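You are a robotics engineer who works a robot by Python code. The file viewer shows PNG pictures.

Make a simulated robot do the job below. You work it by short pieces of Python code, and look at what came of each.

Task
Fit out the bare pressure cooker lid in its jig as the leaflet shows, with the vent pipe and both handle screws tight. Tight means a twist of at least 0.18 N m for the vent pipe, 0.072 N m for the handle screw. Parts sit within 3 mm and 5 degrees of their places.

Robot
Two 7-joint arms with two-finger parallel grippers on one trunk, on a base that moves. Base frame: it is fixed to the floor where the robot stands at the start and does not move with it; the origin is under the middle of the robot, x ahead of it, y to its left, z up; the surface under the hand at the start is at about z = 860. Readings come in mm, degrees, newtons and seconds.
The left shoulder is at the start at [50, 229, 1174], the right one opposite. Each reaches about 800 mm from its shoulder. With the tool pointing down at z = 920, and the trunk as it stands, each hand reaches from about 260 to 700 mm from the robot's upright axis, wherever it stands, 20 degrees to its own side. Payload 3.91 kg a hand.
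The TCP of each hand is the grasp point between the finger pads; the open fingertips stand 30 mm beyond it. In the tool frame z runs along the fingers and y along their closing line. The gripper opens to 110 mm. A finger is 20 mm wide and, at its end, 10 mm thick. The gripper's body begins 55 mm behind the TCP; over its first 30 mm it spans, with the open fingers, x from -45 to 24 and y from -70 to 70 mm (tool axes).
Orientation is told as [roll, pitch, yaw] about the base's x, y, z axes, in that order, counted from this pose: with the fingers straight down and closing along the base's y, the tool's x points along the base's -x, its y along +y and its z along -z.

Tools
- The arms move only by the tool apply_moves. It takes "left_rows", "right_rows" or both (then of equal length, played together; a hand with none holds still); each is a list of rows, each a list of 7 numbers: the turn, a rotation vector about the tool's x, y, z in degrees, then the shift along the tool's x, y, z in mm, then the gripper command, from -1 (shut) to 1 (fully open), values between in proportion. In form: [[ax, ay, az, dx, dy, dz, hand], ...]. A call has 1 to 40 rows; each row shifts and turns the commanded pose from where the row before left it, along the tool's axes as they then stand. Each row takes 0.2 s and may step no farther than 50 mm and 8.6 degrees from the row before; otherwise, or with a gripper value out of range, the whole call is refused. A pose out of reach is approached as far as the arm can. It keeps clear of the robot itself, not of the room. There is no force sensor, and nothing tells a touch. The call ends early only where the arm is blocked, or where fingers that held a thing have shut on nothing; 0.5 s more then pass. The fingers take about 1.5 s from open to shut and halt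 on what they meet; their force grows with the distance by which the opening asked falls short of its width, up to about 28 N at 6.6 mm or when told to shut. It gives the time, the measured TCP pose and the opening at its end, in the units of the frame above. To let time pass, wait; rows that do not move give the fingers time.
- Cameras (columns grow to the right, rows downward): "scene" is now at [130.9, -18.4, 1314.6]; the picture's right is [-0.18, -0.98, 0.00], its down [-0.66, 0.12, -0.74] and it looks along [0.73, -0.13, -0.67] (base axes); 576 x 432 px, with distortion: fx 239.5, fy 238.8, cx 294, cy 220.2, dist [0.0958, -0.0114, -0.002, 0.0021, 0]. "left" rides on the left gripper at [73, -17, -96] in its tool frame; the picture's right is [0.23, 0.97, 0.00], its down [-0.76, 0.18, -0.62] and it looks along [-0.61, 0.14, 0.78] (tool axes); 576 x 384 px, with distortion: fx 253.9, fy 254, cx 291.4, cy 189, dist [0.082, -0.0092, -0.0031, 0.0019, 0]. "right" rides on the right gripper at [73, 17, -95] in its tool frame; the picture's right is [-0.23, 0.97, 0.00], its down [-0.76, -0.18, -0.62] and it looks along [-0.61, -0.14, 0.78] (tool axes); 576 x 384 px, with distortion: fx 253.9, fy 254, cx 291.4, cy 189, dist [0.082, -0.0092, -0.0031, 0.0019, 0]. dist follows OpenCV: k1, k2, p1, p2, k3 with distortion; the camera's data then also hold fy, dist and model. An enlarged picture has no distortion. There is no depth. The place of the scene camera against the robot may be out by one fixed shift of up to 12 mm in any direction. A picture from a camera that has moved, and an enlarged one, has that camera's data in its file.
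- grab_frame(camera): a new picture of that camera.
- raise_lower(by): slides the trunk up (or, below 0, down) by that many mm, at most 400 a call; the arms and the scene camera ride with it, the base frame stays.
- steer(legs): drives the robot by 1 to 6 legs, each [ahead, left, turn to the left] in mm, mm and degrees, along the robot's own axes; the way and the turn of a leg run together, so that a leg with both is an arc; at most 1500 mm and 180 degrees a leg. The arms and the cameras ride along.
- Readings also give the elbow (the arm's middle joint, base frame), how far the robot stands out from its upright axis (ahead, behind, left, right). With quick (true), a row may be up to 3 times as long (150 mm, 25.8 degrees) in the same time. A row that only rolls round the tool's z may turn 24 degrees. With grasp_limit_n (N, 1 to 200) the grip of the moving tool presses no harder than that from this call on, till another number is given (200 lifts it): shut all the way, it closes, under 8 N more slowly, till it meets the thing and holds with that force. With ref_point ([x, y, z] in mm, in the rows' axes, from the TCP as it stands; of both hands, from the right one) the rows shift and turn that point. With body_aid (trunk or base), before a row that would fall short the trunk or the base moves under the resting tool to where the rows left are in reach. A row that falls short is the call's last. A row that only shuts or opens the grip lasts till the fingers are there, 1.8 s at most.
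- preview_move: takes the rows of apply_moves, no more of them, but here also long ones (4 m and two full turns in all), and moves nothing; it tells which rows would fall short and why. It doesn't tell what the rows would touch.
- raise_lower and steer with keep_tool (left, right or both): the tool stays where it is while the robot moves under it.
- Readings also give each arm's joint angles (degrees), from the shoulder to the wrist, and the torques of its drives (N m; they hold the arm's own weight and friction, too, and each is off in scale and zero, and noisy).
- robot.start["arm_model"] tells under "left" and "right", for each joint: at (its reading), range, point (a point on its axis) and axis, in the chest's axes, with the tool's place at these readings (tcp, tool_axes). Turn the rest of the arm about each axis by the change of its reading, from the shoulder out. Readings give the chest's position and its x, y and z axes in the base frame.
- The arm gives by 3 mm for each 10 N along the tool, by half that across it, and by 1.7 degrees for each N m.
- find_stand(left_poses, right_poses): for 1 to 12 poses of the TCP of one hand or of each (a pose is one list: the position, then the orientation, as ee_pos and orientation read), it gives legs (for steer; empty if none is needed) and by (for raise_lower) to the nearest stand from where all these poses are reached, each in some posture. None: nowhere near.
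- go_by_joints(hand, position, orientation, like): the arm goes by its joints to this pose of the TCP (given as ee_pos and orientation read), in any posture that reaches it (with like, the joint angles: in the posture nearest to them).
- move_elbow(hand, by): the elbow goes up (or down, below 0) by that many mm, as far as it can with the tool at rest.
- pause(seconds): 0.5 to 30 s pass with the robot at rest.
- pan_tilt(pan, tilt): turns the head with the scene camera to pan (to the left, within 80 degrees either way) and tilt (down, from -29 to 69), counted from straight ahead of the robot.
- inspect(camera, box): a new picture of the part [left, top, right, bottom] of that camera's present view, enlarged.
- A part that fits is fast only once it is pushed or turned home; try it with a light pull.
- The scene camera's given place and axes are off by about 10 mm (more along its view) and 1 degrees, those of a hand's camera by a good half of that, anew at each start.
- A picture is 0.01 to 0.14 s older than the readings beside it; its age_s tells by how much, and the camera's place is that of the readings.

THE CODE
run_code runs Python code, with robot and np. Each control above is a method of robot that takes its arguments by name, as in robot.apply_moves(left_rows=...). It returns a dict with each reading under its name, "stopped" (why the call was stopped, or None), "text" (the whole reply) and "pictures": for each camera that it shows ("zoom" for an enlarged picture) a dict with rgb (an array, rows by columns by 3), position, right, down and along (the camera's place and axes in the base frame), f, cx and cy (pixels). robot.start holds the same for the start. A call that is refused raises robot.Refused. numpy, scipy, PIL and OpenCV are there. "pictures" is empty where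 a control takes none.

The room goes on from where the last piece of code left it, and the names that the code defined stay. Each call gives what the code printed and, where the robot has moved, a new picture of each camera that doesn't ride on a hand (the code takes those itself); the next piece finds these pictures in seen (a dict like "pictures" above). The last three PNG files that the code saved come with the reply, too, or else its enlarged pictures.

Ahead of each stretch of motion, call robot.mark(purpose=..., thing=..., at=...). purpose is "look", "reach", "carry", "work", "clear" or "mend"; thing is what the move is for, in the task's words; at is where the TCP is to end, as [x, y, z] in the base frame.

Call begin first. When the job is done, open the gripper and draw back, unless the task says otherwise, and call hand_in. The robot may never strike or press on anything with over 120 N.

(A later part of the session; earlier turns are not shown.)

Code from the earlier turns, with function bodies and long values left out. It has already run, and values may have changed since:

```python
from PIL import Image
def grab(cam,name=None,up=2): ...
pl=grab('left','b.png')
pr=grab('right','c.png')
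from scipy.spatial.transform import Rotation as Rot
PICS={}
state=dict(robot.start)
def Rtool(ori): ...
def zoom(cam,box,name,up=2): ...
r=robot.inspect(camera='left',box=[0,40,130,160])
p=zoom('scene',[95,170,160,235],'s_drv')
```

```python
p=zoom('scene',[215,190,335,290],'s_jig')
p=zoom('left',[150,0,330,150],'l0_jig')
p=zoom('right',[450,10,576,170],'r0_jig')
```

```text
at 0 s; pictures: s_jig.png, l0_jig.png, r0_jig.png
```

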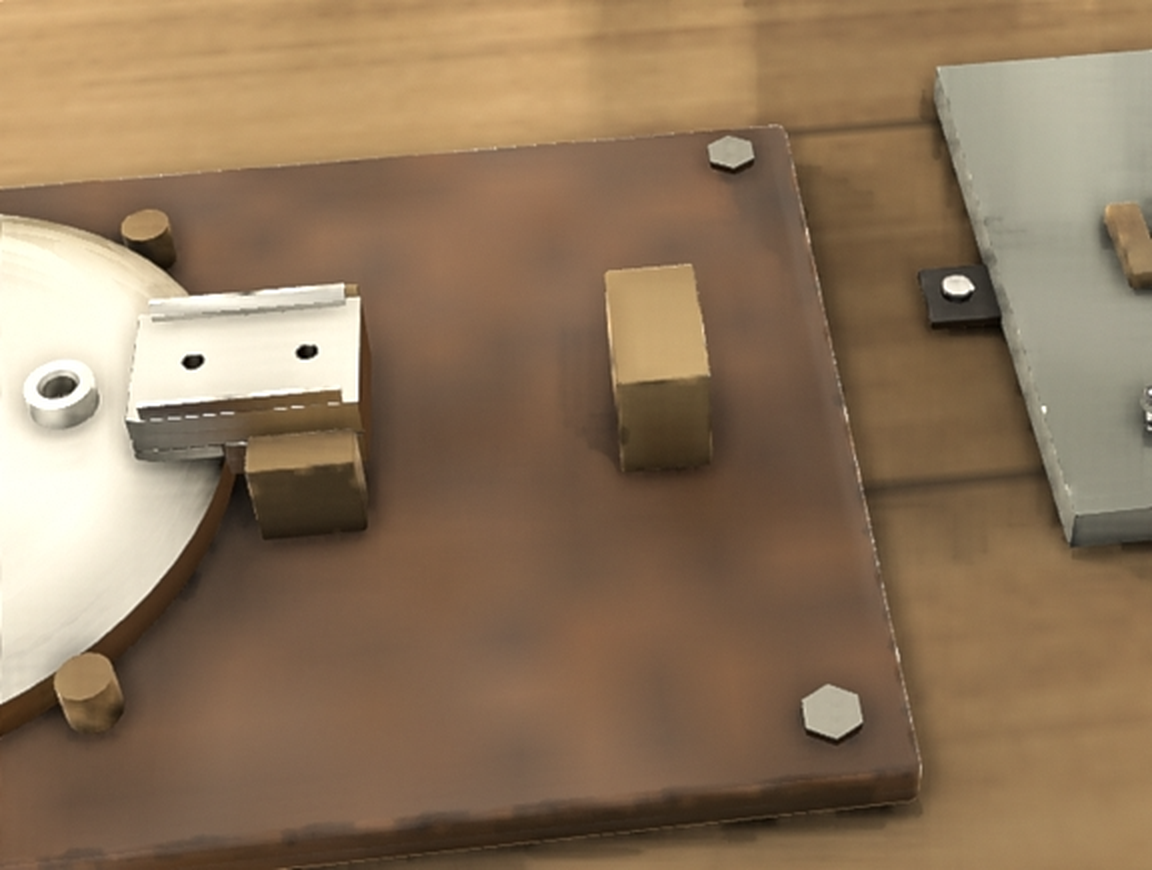

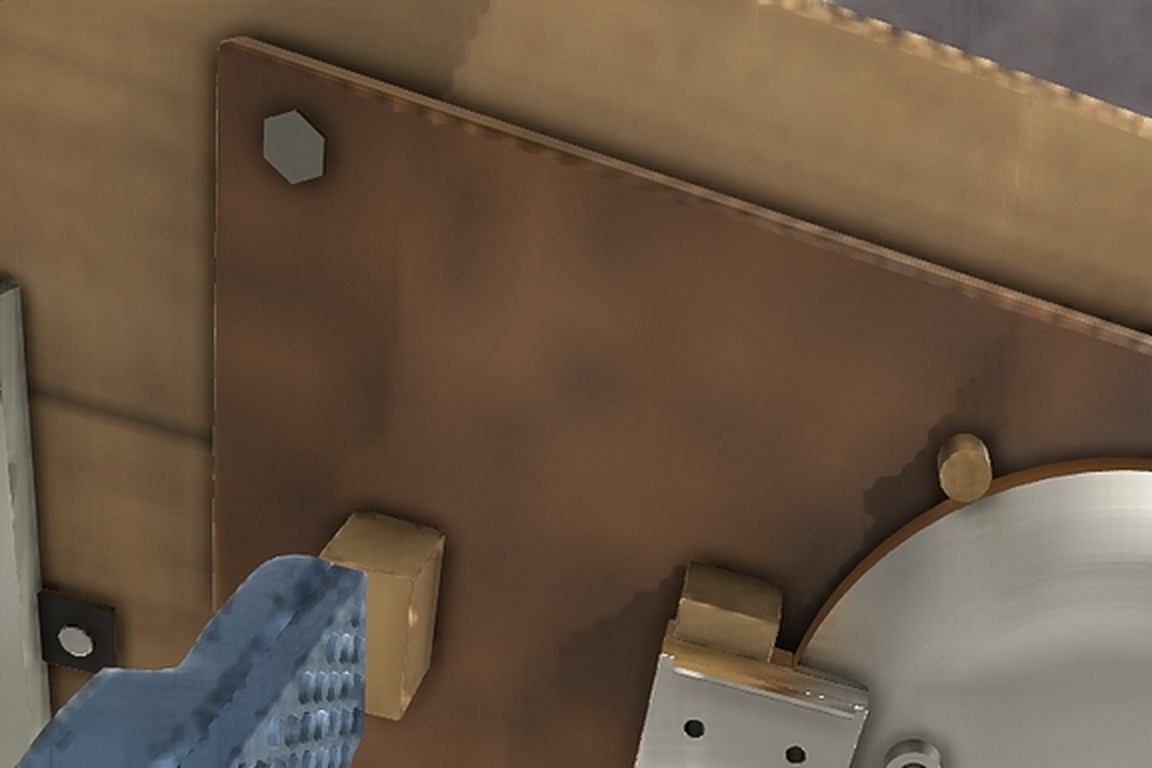

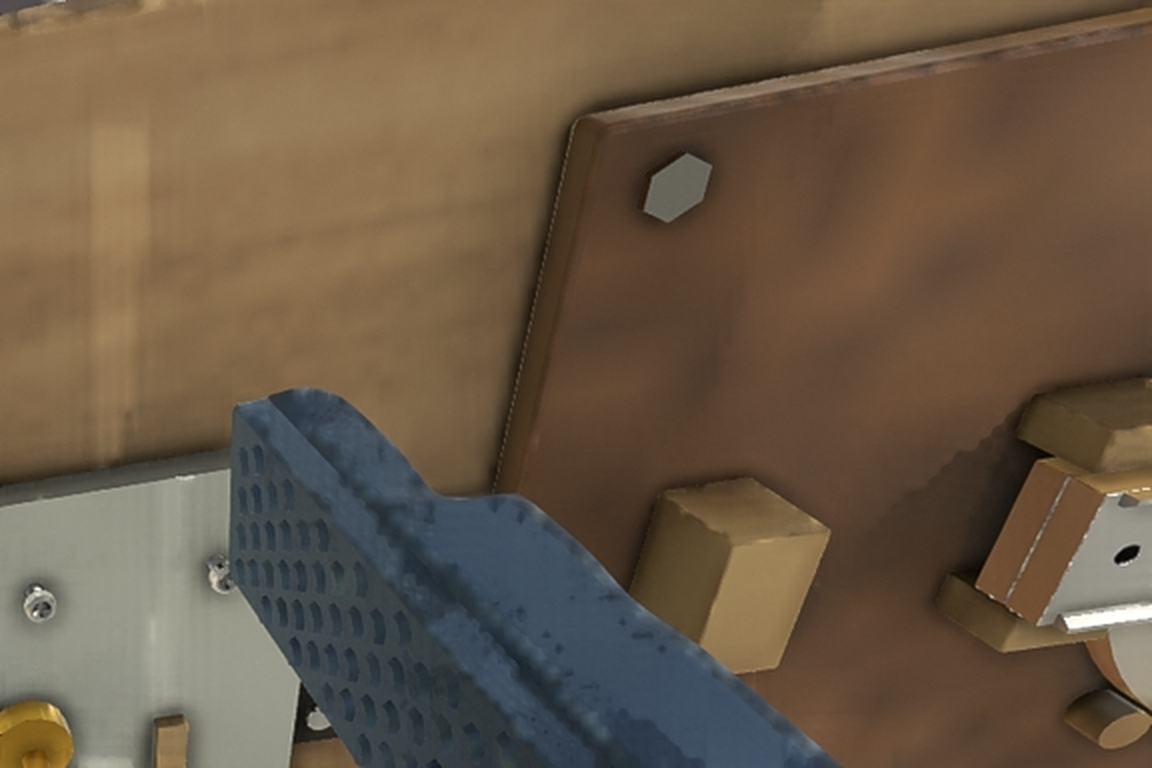

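```python
from scipy.optimize import least_squares
np.set_printoptions(precision=2,suppress=True,linewidth=160)
OBS=[]
def ob(pic,**pts):
    global OBS
    OBS=[o for o in OBS if not(o[0]==pic and o[1] in pts)]
    for k,v in pts.items(): OBS.append((pic,k,np.array(v,float)))
ob('s_tray',washer=(729,176),vent=(497,301),scr1=(239,645),scr2=(546,615),trayFR=(835,47),tabR=(1085,370),red=(824,332),pin=(1003,530),trayNL=(104,838))
ob('r0_tray',washer=(335.5,637),vent=(685,452),scr2=(673,158),pin=(280,250),red=(320,473),tabR=(77,468),trayNR=(37,97),trayFR=(192,750))
ob('l0_tray',washer=(171,556),vent=(352,430),scr1=(686,225),scr2=(398,146),red=(86,352),tabL=(952,532),trayNL=(853,105),trayFR=(58,661))
ob('s_lid',stud=(389,383),seatR=(137,526),seatP=(672,372),h1=(839,342),h2=(981,329),pegFR=(780,173),pegNR=(705,735),pegFL=(147,243))
ob('l0_lid',stud=(740,480),seatR=(996,406),seatP=(476,403),h1=(306,369),h2=(160,331),pegFR=(316,646),pegFL=(893,757))
ob('s_jig',boltNR=(831,711),boltFR=(730,151),tabL=(958,286),restNL=(616,382),restFL=(606,271),restNR=(708,374))
ob('l0_jig',boltNR=(294,147),pegNR=(966,474),restNL=(413,579),restFL=(399,719))
ob('r0_jig',boltNR=(678,188),h2=(1127,554),restNL=(830,532),restNR=(735,542),restFL=(779,667),pegFR=(1124,728))
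CAMS=['scene','left','right']
CAL={c:np.zeros(6) for c in CAMS}
PT={}; POSEERR={}
def posekey(p): return (p['cam'],)+tuple(np.round(p['position'],1))
def campose(p,cal=None,pe=None):
    cal=CAL[p['cam']] if cal is None else cal
    if pe is None: pe=POSEERR.get(posekey(p),np.zeros(6))
    M=np.array([p['right'],p['down'],p['along']],float).T
    u,s,vt=np.linalg.svd(M); M=u@vt
    c=np.array(p['position'])+M@cal[:3]+pe[:3]
    return c, M@Rot.from_rotvec(np.radians(cal[3:]+pe[3:])).as_matrix()
def proj(p,X,cal=None,pe=None):
    if isinstance(p,str): p=PICS[p]
    c,M=campose(p,cal,pe); q=(np.asarray(X,float)-c)@M
    return np.stack([(q[...,0]/q[...,2]*p['f']+p['cx']+.5)*p['up']-.5,(q[...,1]/q[...,2]*p['f']+p['cy']+.5)*p['up']-.5],-1)
def ray(p,uv):
    if isinstance(p,str): p=PICS[p]
    c,M=campose(p); u=(np.array(uv,float)+.5)/p['up']-.5
    d=M@np.array([(u[0]-p['cx'])/p['f'],(u[1]-p['cy'])/p['f'],1]); return c,d/np.linalg.norm(d)
def onz(p,uv,z):
    c,d=ray(p,uv); return c+d*(z-c[2])/d[2]
def tri(lst):
    A=np.zeros((3,3));b=np.zeros(3)
    for p,uv in lst:
        c,d=ray(p,uv);P=np.eye(3)-np.outer(d,d);A+=P;b+=P@c
    return np.linalg.solve(A,b)
LEVEL=[('trayFR','trayNL'),('tabL','tabR'),('h1','h2'),('pegFR','pegNR'),('pegFR','pegFL'),('restNL','restFL'),('boltNR','boltFR')]
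def bundle(verbose=True,skip=()):
    obs=[o for o in OBS if o[1] not in skip]
    names=sorted({o[1] for o in obs})
    names=[n for n in names if len({posekey(PICS[o[0]]) for o in obs if o[1]==n})>1]
    obs=[o for o in obs if o[1] in names]
    keys=sorted({posekey(PICS[o[0]]) for o in obs})
    x0=np.concatenate([np.concatenate([CAL[c] for c in CAMS]),np.concatenate([tri([(o[0],o[2]) for o in obs if o[1]==n]) for n in names]),np.zeros(6*len(keys))])
    pics=sorted({o[0] for o in obs})
    grp={pn:([names.index(o[1]) for o in obs if o[0]==pn],np.array([o[2] for o in obs if o[0]==pn])) for pn in pics}
    N=len(names)
    def res(x,raw=False):
        cal={c:x[6*i:6*i+6] for i,c in enumerate(CAMS)}; P=x[18:18+3*N].reshape(-1,3); PE=x[18+3*N:].reshape(-1,6)
        r=[];rr={}
        for pn in pics:
            p=PICS[pn]; ii,uv=grp[pn]
            e=proj(p,P[ii],cal[p['cam']],PE[keys.index(posekey(p))])-uv
            dist=np.linalg.norm(P[ii]-p['position'],axis=1)
            sig=np.sqrt(1.5**2+(0.12*p['f']*p['up']/dist)**2)
            r.append((e/sig[:,None]).ravel()); rr[pn]=[(names[i],ee) for i,ee in zip(ii,e)]
        if raw: return rr
        r.append(cal['scene']/np.array([10,10,12,1,1,1]))
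        for c in ('left','right'): r.append(cal[c]/np.array([3,3,5,.5,.5,.5]))
        r.append((PE/np.array([.25,.25,.25,.05,.05,.05])).ravel())
        r.append(np.array([(P[names.index(a),2]-P[names.index(b),2])/.2 for a,b in LEVEL if a in names and b in names]))
        return np.concatenate(r)
    s=least_squares(res,x0,loss='soft_l1',f_scale=2)
    x=s.x; cov=np.linalg.inv(s.jac.T@s.jac); sd=np.sqrt(np.diag(cov))
    for i,c in enumerate(CAMS):
        CAL[c]=x[6*i:6*i+6].copy()
        print(c,CAL[c],'+-',sd[6*i:6*i+6])
    for i,n in enumerate(names):
        PT[n]=x[18+3*i:21+3*i].copy()
        if verbose: print(n,PT[n],'+-',sd[18+3*i:21+3*i])
    for i,k in enumerate(keys): POSEERR[k]=x[18+3*N+6*i:18+3*N+6*i+6].copy()
    print('cost',s.cost,len(s.fun)-len(x))
    for pn,l in res(x,True).items():
        for n,e in l:
            if np.linalg.norm(e)>4: print('  big',pn,n,e)
bundle()
```

```text
scene [-1.73 16.11  4.69 -0.35 -0.39 -0.09] +- [2.95 3.08 3.99 0.27 0.33 0.28]
left [-0.13  0.07 -3.75  0.32 -0.17 -0.25] +- [2.83 2.54 3.86 0.34 0.28 0.29]
right [ 0.31  0.91  1.89 -1.21 -0.55  0.03] +- [2.96 2.52 3.81 0.36 0.35 0.29]
boltNR [417.59 -87.6  870.83] +- [4.06 2.73 6.38]
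h1 [533.76  62.45 903.59] +- [5.25 3.79 6.24]
h2 [532.22  32.49 903.6 ] +- [5.2  3.52 6.24]
pegFL [618.54 228.1  881.21] +- [6.7  6.02 6.71]
pegFR [618.12  82.1  881.2 ] +- [6.48 4.24 6.7 ]
pegNR [451.69  90.87 881.19] +- [4.43 3.95 6.7 ]
pin [ 492.95 -332.4   889.81] +- [4.89 4.08 6.2 ]
red [ 562.15 -335.83  875.88] +- [5.78 4.33 6.43]
restFL [549.01 -49.79 903.83] +- [5.29 3.05 6.08]
restNL [506.16 -47.71 903.76] +- [4.79 2.95 6.08]
restNR [504.25 -71.69 903.73] +- [4.79 2.87 6.06]
scr1 [ 500.58 -197.75  877.61] +- [4.93 3.11 6.43]
scr2 [ 497.25 -252.33  878.4 ] +- [4.86 3.37 6.3 ]
seatP [536.38  98.65 898.14] +- [5.37 4.18 6.49]
seatR [512.84 203.76 896.22] +- [5.24 5.39 6.58]
stud [538.54 156.06 903.01] +- [5.48 4.85 6.51]
tabL [ 572.15 -159.54  858.69] +- [5.88 3.08 6.74]
tabR [ 560.41 -394.07  858.71] +- [6.03 5.15 6.75]
trayFR [ 661.   -387.72  865.04] +- [7.22 5.27 6.63]
trayNL [ 472.09 -166.3   865.09] +- [4.6  2.86 6.63]
vent [ 550.24 -258.77  905.39] +- [5.35 3.48 5.99]
washer [ 617.27 -341.98  870.61] +- [6.49 4.57 6.54]
cost 32.092875906457195 48
  big r0_tray trayFR [ 2.   14.57]
at 0 s; pictures: none, as the robot has not moved
```

```python
OBS=[o for o in OBS if not(o[0]=='r0_tray' and o[1]=='trayFR')]
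bundle(False)
from PIL import ImageDraw
def mark_pts(name,pts,out=None,col=(255,0,255)):
    p=PICS[name]; im=Image.fromarray(p['rgb']); im=im.resize((im.width*p['up'],im.height*p['up']),Image.LANCZOS); d=ImageDraw.Draw(im)
    for X in pts:
        u,v=proj(p,X); d.line([u-5,v,u+5,v],fill=col); d.line([u,v-5,u,v+5],fill=col)
    im.save((out or name)+'.png'); return im
def tips(h):
    t=np.array(state[h+'_ee_pos']);R=Rtool(state[h+'_orientation']);o=state[h+'_opening']/2
    return [t+R@np.array([sx*10,sy*o,30]) for sx in(-1,1) for sy in(-1,1)]
p=zoom('right',[160,70,450,220],'r0_f'); mark_pts('r0_f',tips('right'))
p=zoom('left',[150,80,440,230],'l0_f'); mark_pts('l0_f',tips('left'))
p=zoom('scene',[110,110,280,210],'s_f'); mark_pts('s_f',tips('left'))
```

```text
scene [-1.76 16.72  4.33 -0.47 -0.44  0.08] +- [2.97 3.09 4.05 0.27 0.33 0.28]
left [ 0.23 -0.77 -4.22  0.4  -0.09 -0.07] +- [2.84 2.57 3.93 0.34 0.29 0.29]
right [ 0.32  1.93  2.6  -0.64 -0.41  0.16] +- [2.96 2.61 3.88 0.33 0.34 0.29]
cost 11.803297933409812 46
at 0 s; pictures: r0_f.png, l0_f.png, s_f.png
```

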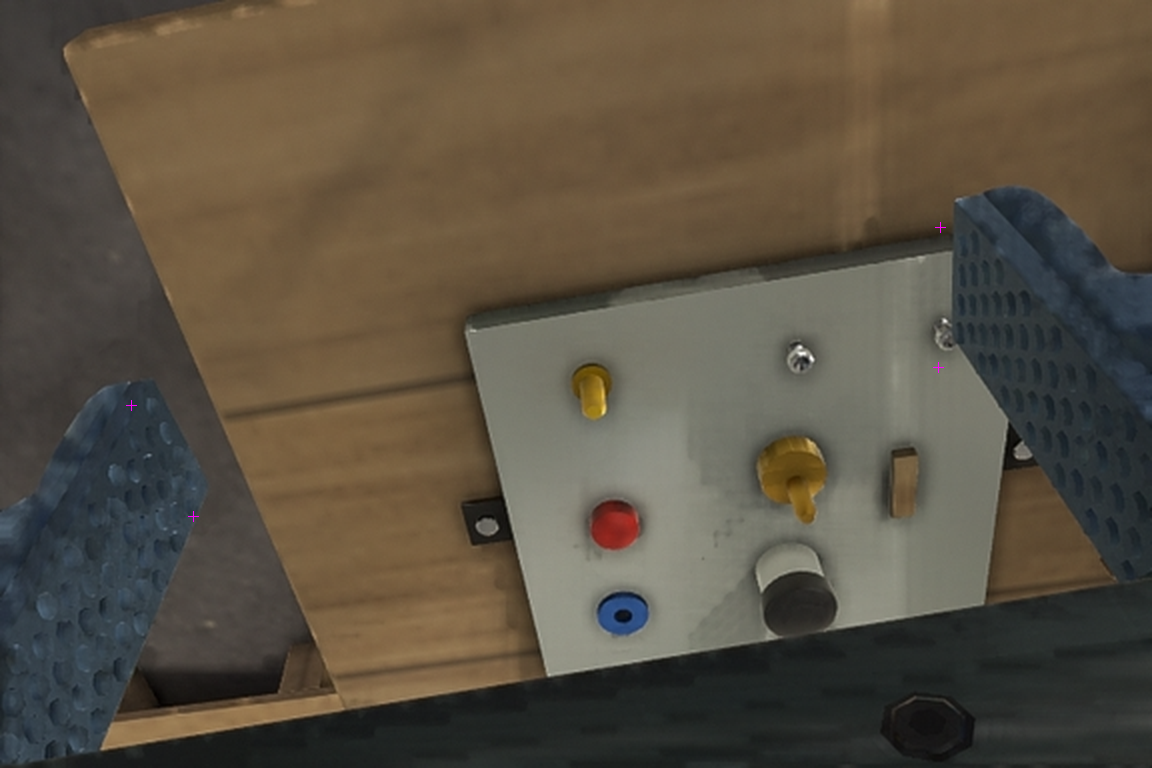

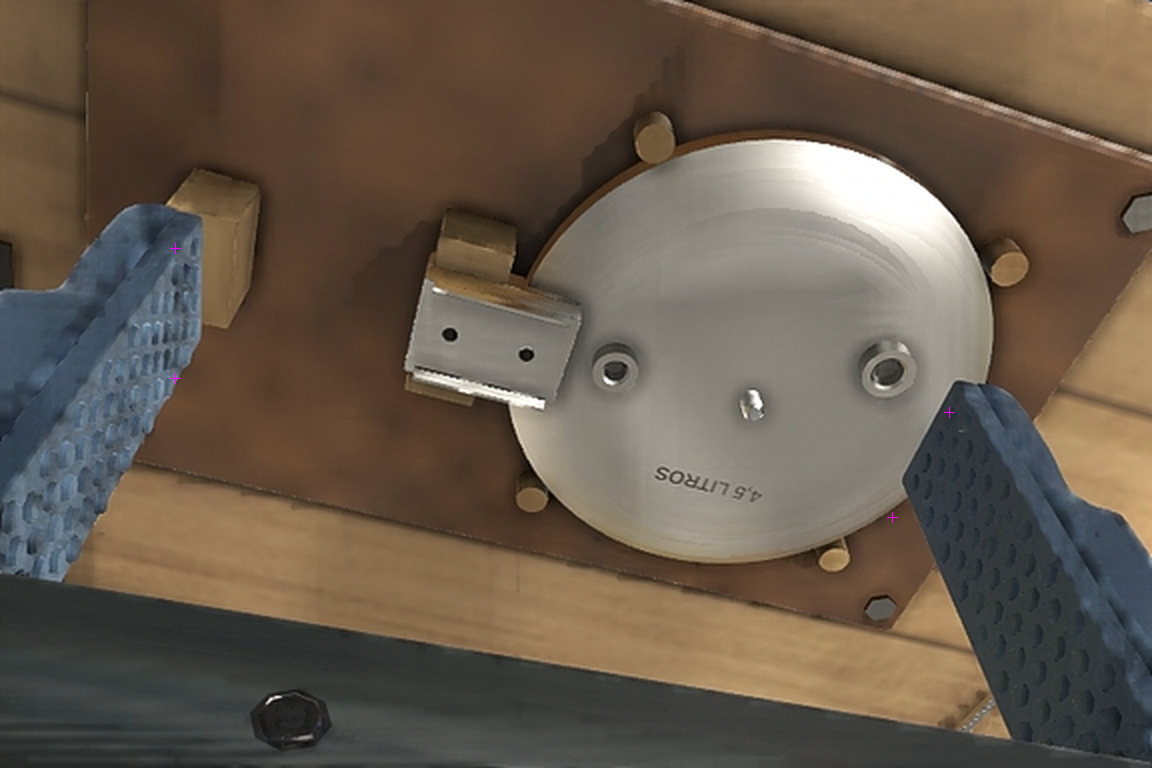

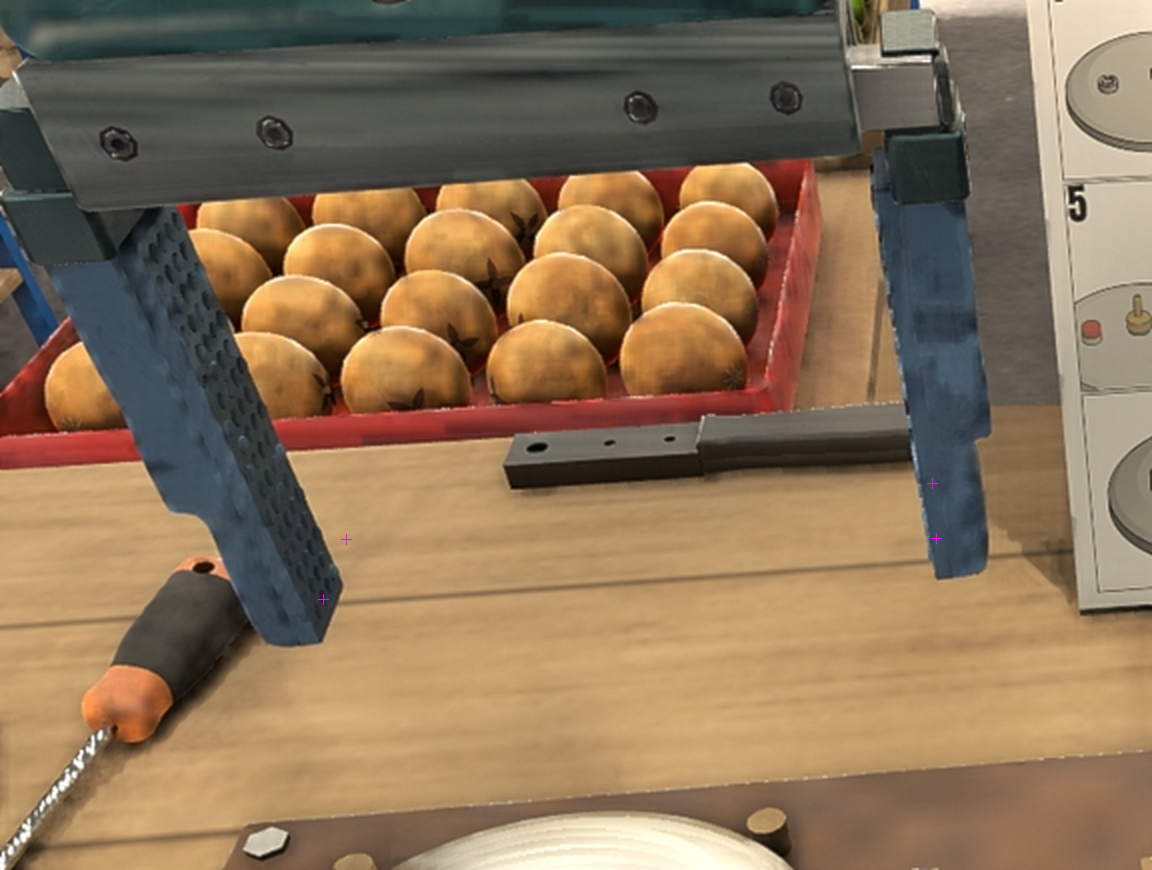

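```python
p=zoom('right',[70,80,540,300],'r0_b')
p=zoom('left',[90,90,520,310],'l0_b')
p=zoom('scene',[420,100,576,215],'s_fr'); mark_pts('s_fr',tips('right'))
```

```text
at 0 s; pictures: r0_b.png, l0_b.png, s_fr.png
```

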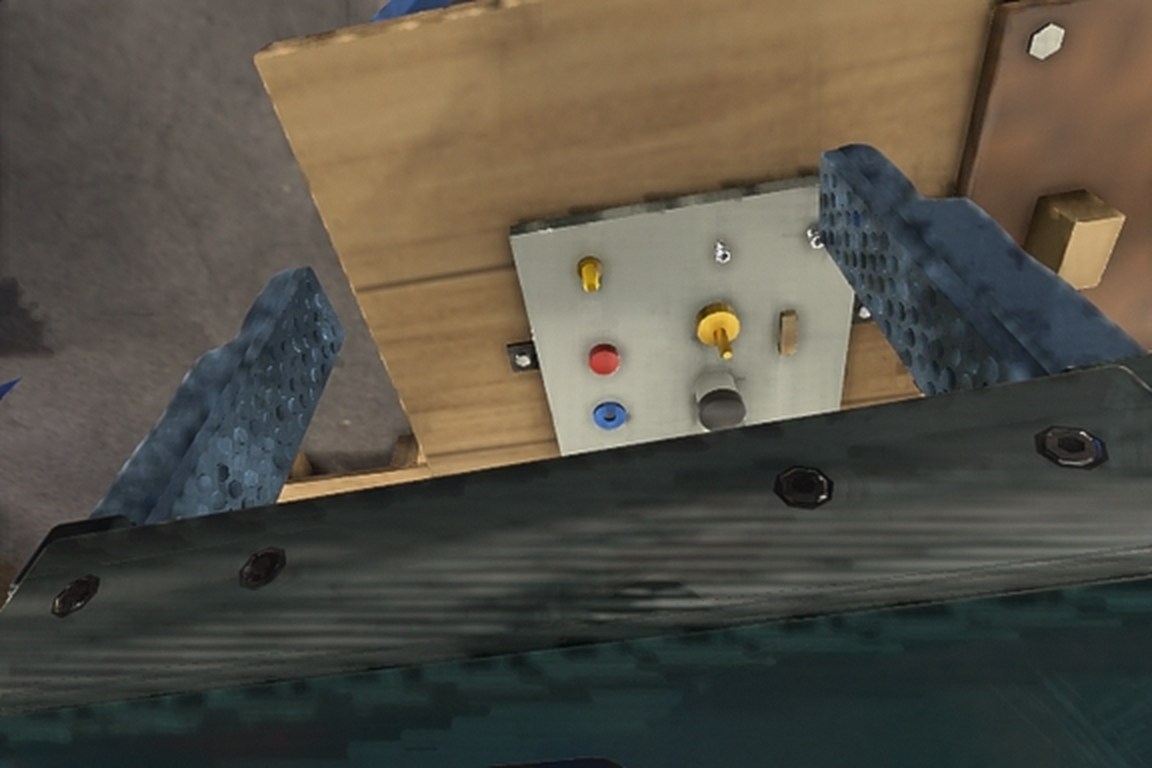

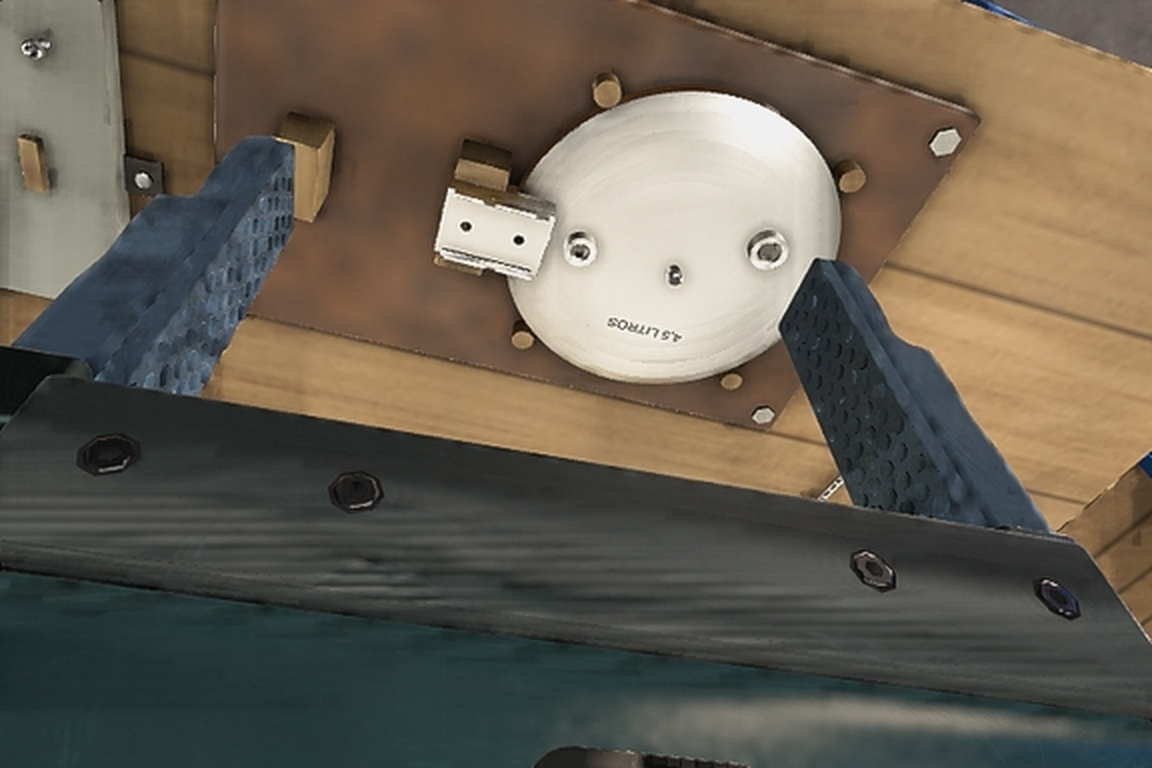

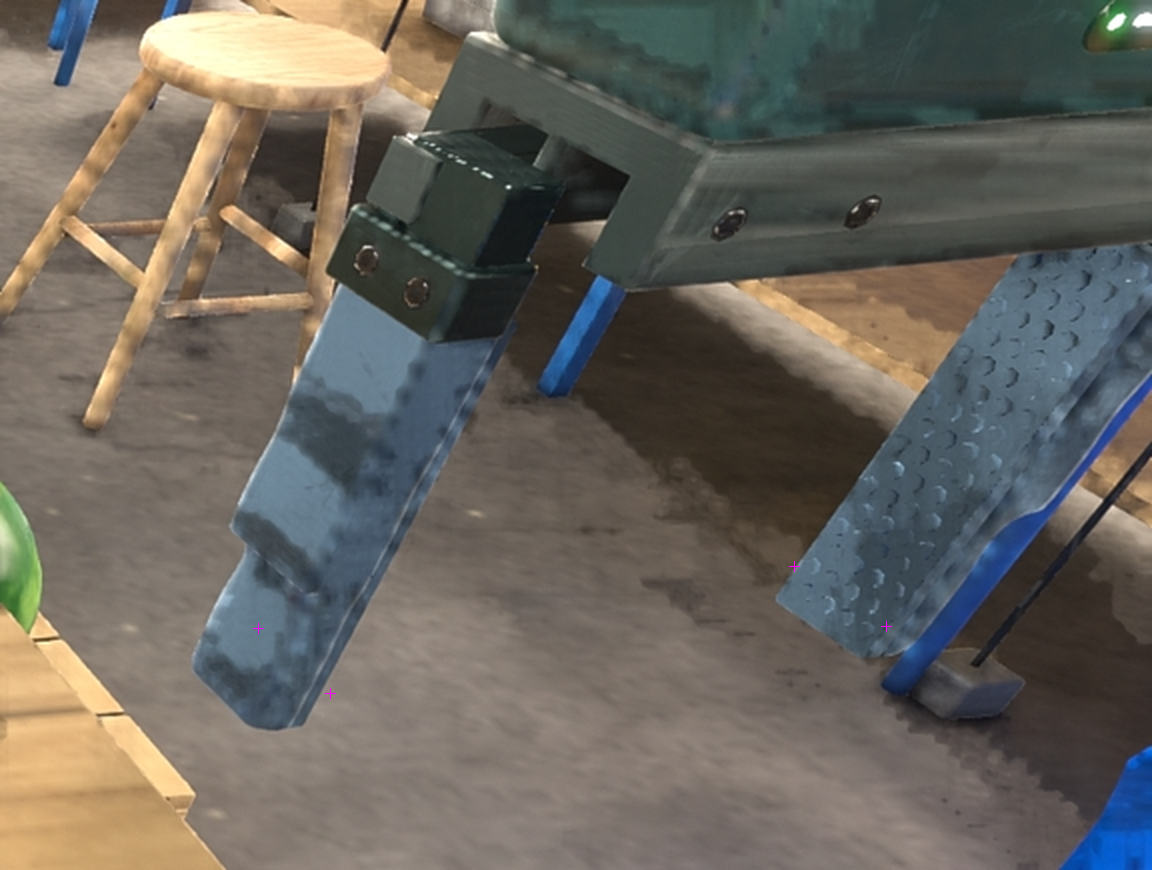

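```python
def orth(M):
    u,s,vt=np.linalg.svd(M); return u@vt
MOUNT={}
for h,s in (('left',-1),('right',1)):
    al=np.array([-0.608,-s*0.1413,0.7813]); al/=np.linalg.norm(al)
    rt=np.cross([0,0,-1.],al); rt/=np.linalg.norm(rt); dn=np.cross(al,rt)
    MOUNT[h]=(np.array([73.2,s*17.2,-95.5]),np.array([rt,dn,al]).T)
    print(MOUNT[h])
def camM(p): return orth(np.array([p['right'],p['down'],p['along']],float).T)
def fuse(p):
    t0,M0=MOUNT[p['cam']]; Rc=camM(p)@M0.T
    R=orth(Rc+p['R']); tc=np.array(p['position'])-R@t0
    p['T']=(tc+p['tcp'])/2; p['RT']=R; p['tc']=tc; p['Rc']=Rc
for p in PICS.values():
    if p['cam']!='scene': fuse(p)
def toolpose(p,pe=None):
    if isinstance(p,str): p=PICS[p]
    if pe is None: pe=POSEERR.get(posekey(p),np.zeros(6))
    return p['T']+pe[:3], p['RT']@Rot.from_rotvec(np.radians(pe[3:])).as_matrix()
def campose(p,cal=None,pe=None):
    cal=CAL[p['cam']] if cal is None else cal
    if pe is None: pe=POSEERR.get(posekey(p),np.zeros(6))
    if p['cam']=='scene':
        if 'M' not in p: p['M']=camM(p)
        M=p['M']@Rot.from_rotvec(np.radians(pe[3:])).as_matrix(); c=np.array(p['position'])+pe[:3]
    else:
        T,R=toolpose(p,pe); t0,M0=MOUNT[p['cam']]; c=T+R@t0; M=R@M0
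    return c+M@cal[:3], M@Rot.from_rotvec(np.radians(cal[3:])).as_matrix()
def zoom(cam,box,name,up=2,save=True):
    r=robot.inspect(camera=cam,box=[float(b) for b in box])
    p=dict(r['pictures']['zoom']); p['cam']=cam
    if cam!='scene':
        p['tcp']=np.array(state[cam+'_ee_pos']); p['R']=Rtool(state[cam+'_orientation']); p['open']=state[cam+'_opening']; fuse(p)
    p['up']=up; PICS[name]=p
    if save:
        im=Image.fromarray(p['rgb']); im=im.resize((im.width*up,im.height*up),Image.LANCZOS); im.save(name+'.png')
    return p
# tool-fixed points: (picture, picture that gives the hand's pose, name, uv)
TOBS=[]
def tob(pic,hp,**pts):
    for k,v in pts.items(): TOBS.append((pic,hp,k,np.array(v,float)))
tob('r0_f','r0_f',tPP=(955,201),tMP=(953,341),tPM=(152,380),tMM=(208,490))
tob('l0_f','l0_f',tPM=(200,215),tMM=(200,343),tPP=(956,381),tMP=(903,481))
tob('s_f','l0_f',tPP=(322,642),tMP=(343,583),tPM=(936,579),b1=(118,143),b2=(274,132),b3=(640,107),b4=(786,97))
tob('s_fr','r0_f',tPP=(303,725),tPM=(866,659),tMM=(777,599),b1=(729,223),b2=(863,211))
tob('r0_b','r0_b',b1=(1071,446),b2=(804,486),b3=(262,568),b4=(76,595))
tob('l0_b','l0_b',b1=(1057,598),b2=(873,570),b3=(356,491),b4=(108,454))
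G0=np.array([10,54.9,30, 24,60,33,-65,0.]); GS=np.array([.5,.3,.4, 5,10,10,10,1]); GEO=G0.copy()
def toolpt(n,g):
    if n[0]=='t': return np.array([g[0]*(1 if n[1]=='P' else -1),g[1]*(1 if n[2]=='P' else -1),g[2]])
    return np.array([g[3],{'1':g[4],'2':g[5],'3':-g[5],'4':-g[4]}[n[1]]+g[7],g[6]])
def bundle(verbose=True,skip=()):
    global GEO
    obs=[o for o in OBS if o[1] not in skip]
    names=sorted({o[1] for o in obs})
    names=[n for n in names if len({posekey(PICS[o[0]]) for o in obs if o[1]==n})>1]
    obs=[o for o in obs if o[1] in names]
    keys=sorted({posekey(PICS[o[0]]) for o in obs}|{posekey(PICS[o[i]]) for o in TOBS for i in (0,1)})
    ki={k:i for i,k in enumerate(keys)}
    x0=np.concatenate([np.concatenate([CAL[c] for c in CAMS]),np.concatenate([tri([(o[0],o[2]) for o in obs if o[1]==n]) for n in names]),np.concatenate([POSEERR.get(k,np.zeros(6)) for k in keys]),GEO])
    pics=sorted({o[0] for o in obs})
    grp={pn:([names.index(o[1]) for o in obs if o[0]==pn],np.array([o[2] for o in obs if o[0]==pn])) for pn in pics}
    tg={k:([o[2] for o in TOBS if o[:2]==k],np.array([o[3] for o in TOBS if o[:2]==k])) for k in {o[:2] for o in TOBS}}
    pk={pn:ki[posekey(PICS[pn])] for pn in set(pics)|{a for k in tg for a in k}}
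    N=len(names)
    def res(x,raw=False):
        cal={c:x[6*i:6*i+6] for i,c in enumerate(CAMS)}; P=x[18:18+3*N].reshape(-1,3); PE=x[18+3*N:-8].reshape(-1,6); g=x[-8:]
        r=[];rr={}
        for pn in pics:
            p=PICS[pn]; ii,uv=grp[pn]
            e=proj(p,P[ii],cal[p['cam']],PE[pk[pn]])-uv
            dist=np.linalg.norm(P[ii]-p['position'],axis=1)
            sig=np.sqrt(1.2**2+(0.1*p['f']*p['up']/dist)**2)
            r.append((e/sig[:,None]).ravel()); rr[pn]=[(names[i],ee) for i,ee in zip(ii,e)]
        for (pn,hp),(ns,uv) in tg.items():
            p=PICS[pn]; T,R=toolpose(PICS[hp],PE[pk[hp]])
            X=np.array([T+R@toolpt(n,g) for n in ns])
            e=proj(p,X,cal[p['cam']],PE[pk[pn]])-uv
            r.append((e/np.array([2.5 if n[0]=='t' else 1.2 for n in ns])[:,None]).ravel()); rr[pn+'*']=list(zip(ns,e))
        if raw: return rr
        r.append(cal['scene']/np.array([10,10,12,1,1,1]))
        for c in ('left','right'): r.append(cal[c]/np.array([3,3,5,.5,.5,.5]))
        r.append((PE/np.array([.35,.35,.35,.07,.07,.07])).ravel()); r.append((g-G0)/GS)
        r.append(np.array([(P[names.index(a),2]-P[names.index(b),2])/.2 for a,b in LEVEL if a in names and b in names]))
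        return np.concatenate(r)
    s=least_squares(res,x0,loss='soft_l1',f_scale=2,max_nfev=15,ftol=1e-4)
    x=s.x; cov=np.linalg.inv(s.jac.T@s.jac); sd=np.sqrt(np.diag(cov)); GEO=x[-8:].copy()
    for i,c in enumerate(CAMS):
        CAL[c]=x[6*i:6*i+6].copy()
        print(c,CAL[c],'+-',sd[6*i:6*i+6])
    for i,n in enumerate(names):
        PT[n]=x[18+3*i:21+3*i].copy()
        if verbose is True or (verbose and n in verbose): print(n,PT[n],'+-',sd[18+3*i:21+3*i])
    for i,k in enumerate(keys): POSEERR[k]=x[18+3*N+6*i:18+3*N+6*i+6].copy()
    print('cost',round(s.cost,1),len(s.fun)-len(x),'geo',GEO)
    for pn,l in res(x,True).items():
        for n,e in l:
            if np.linalg.norm(e)>4: print('  big',pn,n,e)
import time; t=time.time(); bundle(); print(time.time()-t)
```

```text
(array([ 73.2, -17.2, -95.5]), array([[ 0.23, -0.76, -0.61],
       [ 0.97,  0.18,  0.14],
       [ 0.  , -0.62,  0.78]]))
(array([ 73.2,  17.2, -95.5]), array([[-0.23, -0.76, -0.61],
       [ 0.97, -0.18, -0.14],
       [ 0.  , -0.62,  0.78]]))
scene [-0.75 14.07  3.03 -0.72 -0.51  0.08] +- [1.22 2.35 2.27 0.22 0.13 0.11]
left [-2.18  2.68 -5.51  0.82 -0.02 -0.06] +- [0.34 1.78 2.24 0.24 0.11 0.08]
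right [-3.09  4.71  2.01 -0.31  0.15  0.03] +- [0.4  1.77 2.24 0.23 0.15 0.08]
boltNR [415.27 -86.71 871.63] +- [1.15 1.01 3.24]
h1 [531.89  63.09 904.2 ] +- [1.47 1.52 3.33]
h2 [530.23  33.14 904.22] +- [1.44 1.41 3.33]
pegFL [616.85 228.87 881.82] +- [2.05 2.33 3.51]
pegFR [615.7   82.62 881.78] +- [1.97 1.67 3.5 ]
pegNR [450.01  91.82 881.78] +- [1.18 1.6  3.49]
pin [ 490.62 -331.89  888.96] +- [1.32 0.95 3.27]
red [ 559.18 -335.03  875.05] +- [1.63 1.06 3.37]
restFL [546.97 -49.26 903.95] +- [1.46 1.16 3.27]
restNL [504.31 -47.06 903.88] +- [1.27 1.14 3.27]
restNR [502.39 -71.09 903.83] +- [1.32 1.09 3.27]
scr1 [ 497.82 -196.8   877.92] +- [1.41 0.95 3.36]
scr2 [ 494.8  -251.76  877.94] +- [1.31 0.84 3.27]
seatP [534.57  99.34 898.8 ] +- [1.64 1.68 3.54]
seatR [511.33 204.69 897.17] +- [1.55 2.15 3.53]
stud [536.92 156.8  903.78] +- [1.67 1.95 3.56]
tabL [ 569.56 -158.8   858.31] +- [1.78 1.   3.48]
tabR [ 556.65 -392.6   858.31] +- [1.82 1.31 3.48]
trayFR [ 655.97 -384.62  865.91] +- [2.33 1.54 3.4 ]
trayNL [ 469.18 -165.2   865.96] +- [1.26 0.92 3.4 ]
vent [ 547.94 -258.39  904.55] +- [1.4  0.86 3.27]
washer [ 614.02 -341.04  869.54] +- [1.89 1.12 3.46]
cost 103.4 102 geo [  9.91  55.97  35.25  23.54  45.42  24.92 -59.37  -0.04]
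  big s_f* b4 [-5.24  0.06]
  big s_fr* tPP [-4.15  0.69]
  big r0_f* tMP [-4.08 -1.56]
  big r0_f* tPM [-3.3  -2.41]
  big l0_f* tMP [-3.    3.29]
0.6041879653930664
at 0 s; pictures: none, as the robot has not moved
```

```python
GS=np.array([2,3,10, 5,30,30,30,1]); bundle(['trayNL','tabL','washer','stud'])
def in_tool(pn,uv,axis,val):
    c,d=ray(pn,uv); T,R=toolpose(pn); c=R.T@(c-T); d=R.T@d
    return c+d*(val-c[axis])/d[axis]
print(in_tool('r0_b',(600,449),0,GEO[3]-.3),in_tool('l0_b',(600,462),0,GEO[3]-.3))
GS=np.array([2,3,.02, 5,30,30,30,1]); bundle(['trayNL','tabL','washer','stud'])
print(in_tool('r0_b',(600,449),0,GEO[3]-.3),in_tool('l0_b',(600,462),0,GEO[3]-.3))
```

```text
scene [ 0.83 16.16  5.12 -0.36 -0.56  0.16] +- [0.76 2.23 1.97 0.21 0.11 0.09]
left [-2.2   0.21 -4.31  0.24 -0.06 -0.15] +- [0.31 1.74 2.22 0.21 0.1  0.07]
right [-2.26  2.42  3.33 -0.79 -0.27  0.22] +- [0.29 1.73 2.22 0.21 0.1  0.07]
stud [538.41 155.12 904.22] +- [1.44 0.91 3.29]
tabL [ 572.15 -160.3   857.74] +- [1.51 0.61 3.21]
trayNL [ 471.36 -166.44  865.36] +- [1.1  0.53 3.13]
washer [ 616.28 -342.24  869.56] +- [1.53 0.84 3.2 ]
cost 25.8 102 geo [  9.9   55.96  37.01  23.6   46.03  25.27 -56.91   0.03]
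  big r0_f* tMP [-1.41 -4.14]
[ 23.3    8.2  -48.29] [ 23.3   -2.1  -48.14]
scene [ 0.98 11.7   3.63 -0.77 -0.57  0.05] +- [0.9  1.69 1.35 0.23 0.13 0.1 ]
left [-2.66  5.33 -7.54  0.5   0.07 -0.12] +- [0.35 0.61 0.53 0.23 0.12 0.07]
right [-1.76  7.66 -0.06 -0.39 -0.5   0.14] +- [0.37 0.59 0.52 0.23 0.13 0.08]
stud [538.77 155.77 904.68] +- [1.68 1.05 2.32]
tabL [ 572.34 -160.67  858.4 ] +- [1.72 0.77 2.12]
trayNL [ 471.93 -167.38  865.75] +- [1.27 0.71 2.05]
washer [ 616.64 -342.86  870.16] +- [1.71 1.12 2.07]
cost 77.7 102 geo [  9.71  55.24  29.99  22.3   45.64  25.06 -62.84  -0.02]
  big s_f* tPM [-2.86 -3.34]
  big s_fr* tPP [ 4.22 -2.44]
  big s_fr* tPM [ 0.67 -4.98]
  big s_fr* tMM [ 1.81 -5.11]
  big r0_f* tMP [ 0.37 -5.73]
[ 22.     8.11 -54.23] [ 22.    -2.16 -54.1 ]
at 0 s; pictures: none, as the robot has not moved
```

```python
def gn(res,x0,iters=6):
    x=x0.copy()
    for it in range(iters):
        r=res(x); J=np.empty((len(r),len(x)))
        for i in range(len(x)):
            xx=x.copy(); xx[i]+=1e-4; J[:,i]=(res(xx)-r)/1e-4
        w=np.ones(len(r)) if it<2 else 1/np.sqrt(np.sqrt(1+(r/2)**2))
        dx=np.linalg.lstsq(J*w[:,None],-r*w,rcond=None)[0]; x+=dx
        if it>2 and np.abs(dx).max()<.02: break
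    class S: pass
    s=S(); s.x=x; s.jac=J*w[:,None]; s.fun=res(x); s.cost=.5*(s.fun**2).sum(); return s
_ls=least_squares
def least_squares(res,x0,**k): return gn(res,x0)
G0=np.array([10,55.5,30, 24,46,25,-64,0.]);GS=np.array([1,1,.2, 3,30,30,30,1]); bundle()
```

```text
scene [ 0.84 11.4   0.55 -0.3  -0.56  0.17] +- [0.74 1.17 0.72 0.2  0.11 0.09]
left [-2.16  4.37 -9.72  0.17 -0.08 -0.16] +- [0.3  0.54 0.44 0.19 0.1  0.07]
right [-2.27  6.58 -2.09 -0.85 -0.27  0.23] +- [0.27 0.52 0.43 0.2  0.1  0.07]
boltNR [417.54 -87.97 878.11] +- [0.97 0.42 0.93]
h1 [533.8   61.57 911.44] +- [1.15 0.58 1.09]
h2 [532.15  31.64 911.46] +- [1.13 0.54 1.07]
pegFL [619.24 227.38 889.42] +- [1.58 1.13 1.33]
pegFR [617.95  81.19 889.4 ] +- [1.51 0.72 1.31]
pegNR [451.71  90.08 889.37] +- [0.95 0.63 1.31]
pin [ 492.82 -332.9   895.46] +- [1.1  0.67 1.07]
red [ 561.6  -336.18  881.96] +- [1.29 0.75 1.17]
restFL [548.94 -50.59 911.14] +- [1.13 0.49 0.98]
restNL [506.16 -48.44 911.04] +- [1.   0.46 0.97]
restNR [504.22 -72.43 910.94] +- [1.07 0.49 1.02]
scr1 [ 500.33 -198.17  884.31] +- [1.18 0.62 1.2 ]
scr2 [ 497.04 -252.81  884.68] +- [1.06 0.54 0.97]
seatP [536.47  97.76 906.17] +- [1.37 0.7  1.54]
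seatR [513.07 202.79 904.72] +- [1.29 1.02 1.49]
stud [538.66 155.07 911.34] +- [1.4  0.89 1.57]
tabL [ 572.47 -160.34  864.89] +- [1.44 0.59 1.39]
tabR [ 559.42 -393.89  864.89] +- [1.48 0.96 1.39]
trayFR [ 659.48 -386.79  872.44] +- [1.82 1.16 1.22]
trayNL [ 471.62 -166.44  872.48] +- [1.04 0.51 1.21]
vent [ 549.97 -259.47  911.6 ] +- [1.09 0.56 1.  ]
washer [ 616.58 -342.28  876.76] +- [1.47 0.82 1.31]
cost 30.9 102 geo [  9.91  55.93  30.03  23.7   46.02  25.27 -63.81   0.04]
  big r0_f* tMP [-1.4  -4.12]
at 0 s; pictures: none, as the robot has not moved
```

```python
def circ(pn,uvs,z):
    P=np.array([onz(pn,uv,z) for uv in uvs])[:,:2]
    A=np.c_[2*P,np.ones(len(P))]; s=np.linalg.lstsq(A,(P**2).sum(1),rcond=None)[0]
    return s[:2],2*np.sqrt(s[2]+s[0]**2+s[1]**2)
def ring(c,d,n=72,R=np.eye(3)):
    a=np.linspace(0,2*np.pi,n); return np.array(c,float)+np.c_[np.cos(a),np.sin(a),0*a]@R.T*d/2
def draw(name,curves,out=None,col=(255,0,255),dots=True):
    p=PICS[name]; im=Image.fromarray(p['rgb']); im=im.resize((im.width*p['up'],im.height*p['up']),Image.LANCZOS); d=ImageDraw.Draw(im)
    for C in curves:
        C=np.array(C,float)
        if C.ndim==1:
            u,v=proj(p,C); d.line([u-5,v,u+5,v],fill=(0,255,0)); d.line([u,v-5,u,v+5],fill=(0,255,0)); continue
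        uv=proj(p,C)
        if dots and len(C)>10:
            for u,v in uv: d.ellipse([u-.8,v-.8,u+.8,v+.8],fill=col)
        else: d.line([tuple(x) for x in uv],fill=col)
    im.save((out or name)+'.png'); return im
def cyl(xy,*zd,n=36): return [ring([xy[0],xy[1],z],d,n) for z,d in zd]
print('washer',circ('r0_tray',[(287,637),(384,634),(335,673),(335,601)],876.7),circ('r0_tray',[(318,637),(353,636),(335,650),(335,624)],876.7))
print('weight',circ('s_tray',[(312,255),(385,306),(452,280),(335,290)],872.4))
W=[612,-263]
C=cyl(PT['washer'],(872.4,24),(876.7,24),(876.7,8.6))+cyl(PT['vent'],(872.4,28),(884.4,28),(884.4,8),(909,8))+cyl(PT['red'],(872.4,22),(881,22))+cyl(PT['pin'],(872.4,16),(875,16),(875,9),(893,9))+cyl(PT['scr1'],(872.4,5),(880,9),(884.5,9))+cyl(PT['scr2'],(872.4,5),(880,9),(884.5,9))
for n in ('s_tray','r0_tray'): draw(n,C)
print('handle',onz('s_f',(537,447),874),onz('s_f',(610,442),874),onz('s_f',(670,439),874),onz('s_f',(511,488),860),onz('s_f',(504,465),874))
print('driver',onz('s_drv',(285,778),868),onz('s_drv',(562,428),873),onz('s_drv',(745,117),886))
p=zoom('scene',[180,145,260,180],'s_handle')
```

```text
washer (array([ 617.1 , -342.34]), np.float64(24.197909805656252)) (array([ 616.93, -342.3 ]), np.float64(8.734169076250145))
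weight (array([ 608.15, -265.47]), np.float64(28.21131138064221))
handle [950.48 209.96 874.  ] [948.72 173.73 874.  ] [946.09 143.67 874.  ] [936.63 224.91 860.  ] [934.9  223.95 874.  ]
driver [647.42 377.2  868.  ] [745.75 354.35 873.  ] [843.63 337.71 886.  ]
at 0 s; pictures: s_tray.png, r0_tray.png, s_handle.png
```

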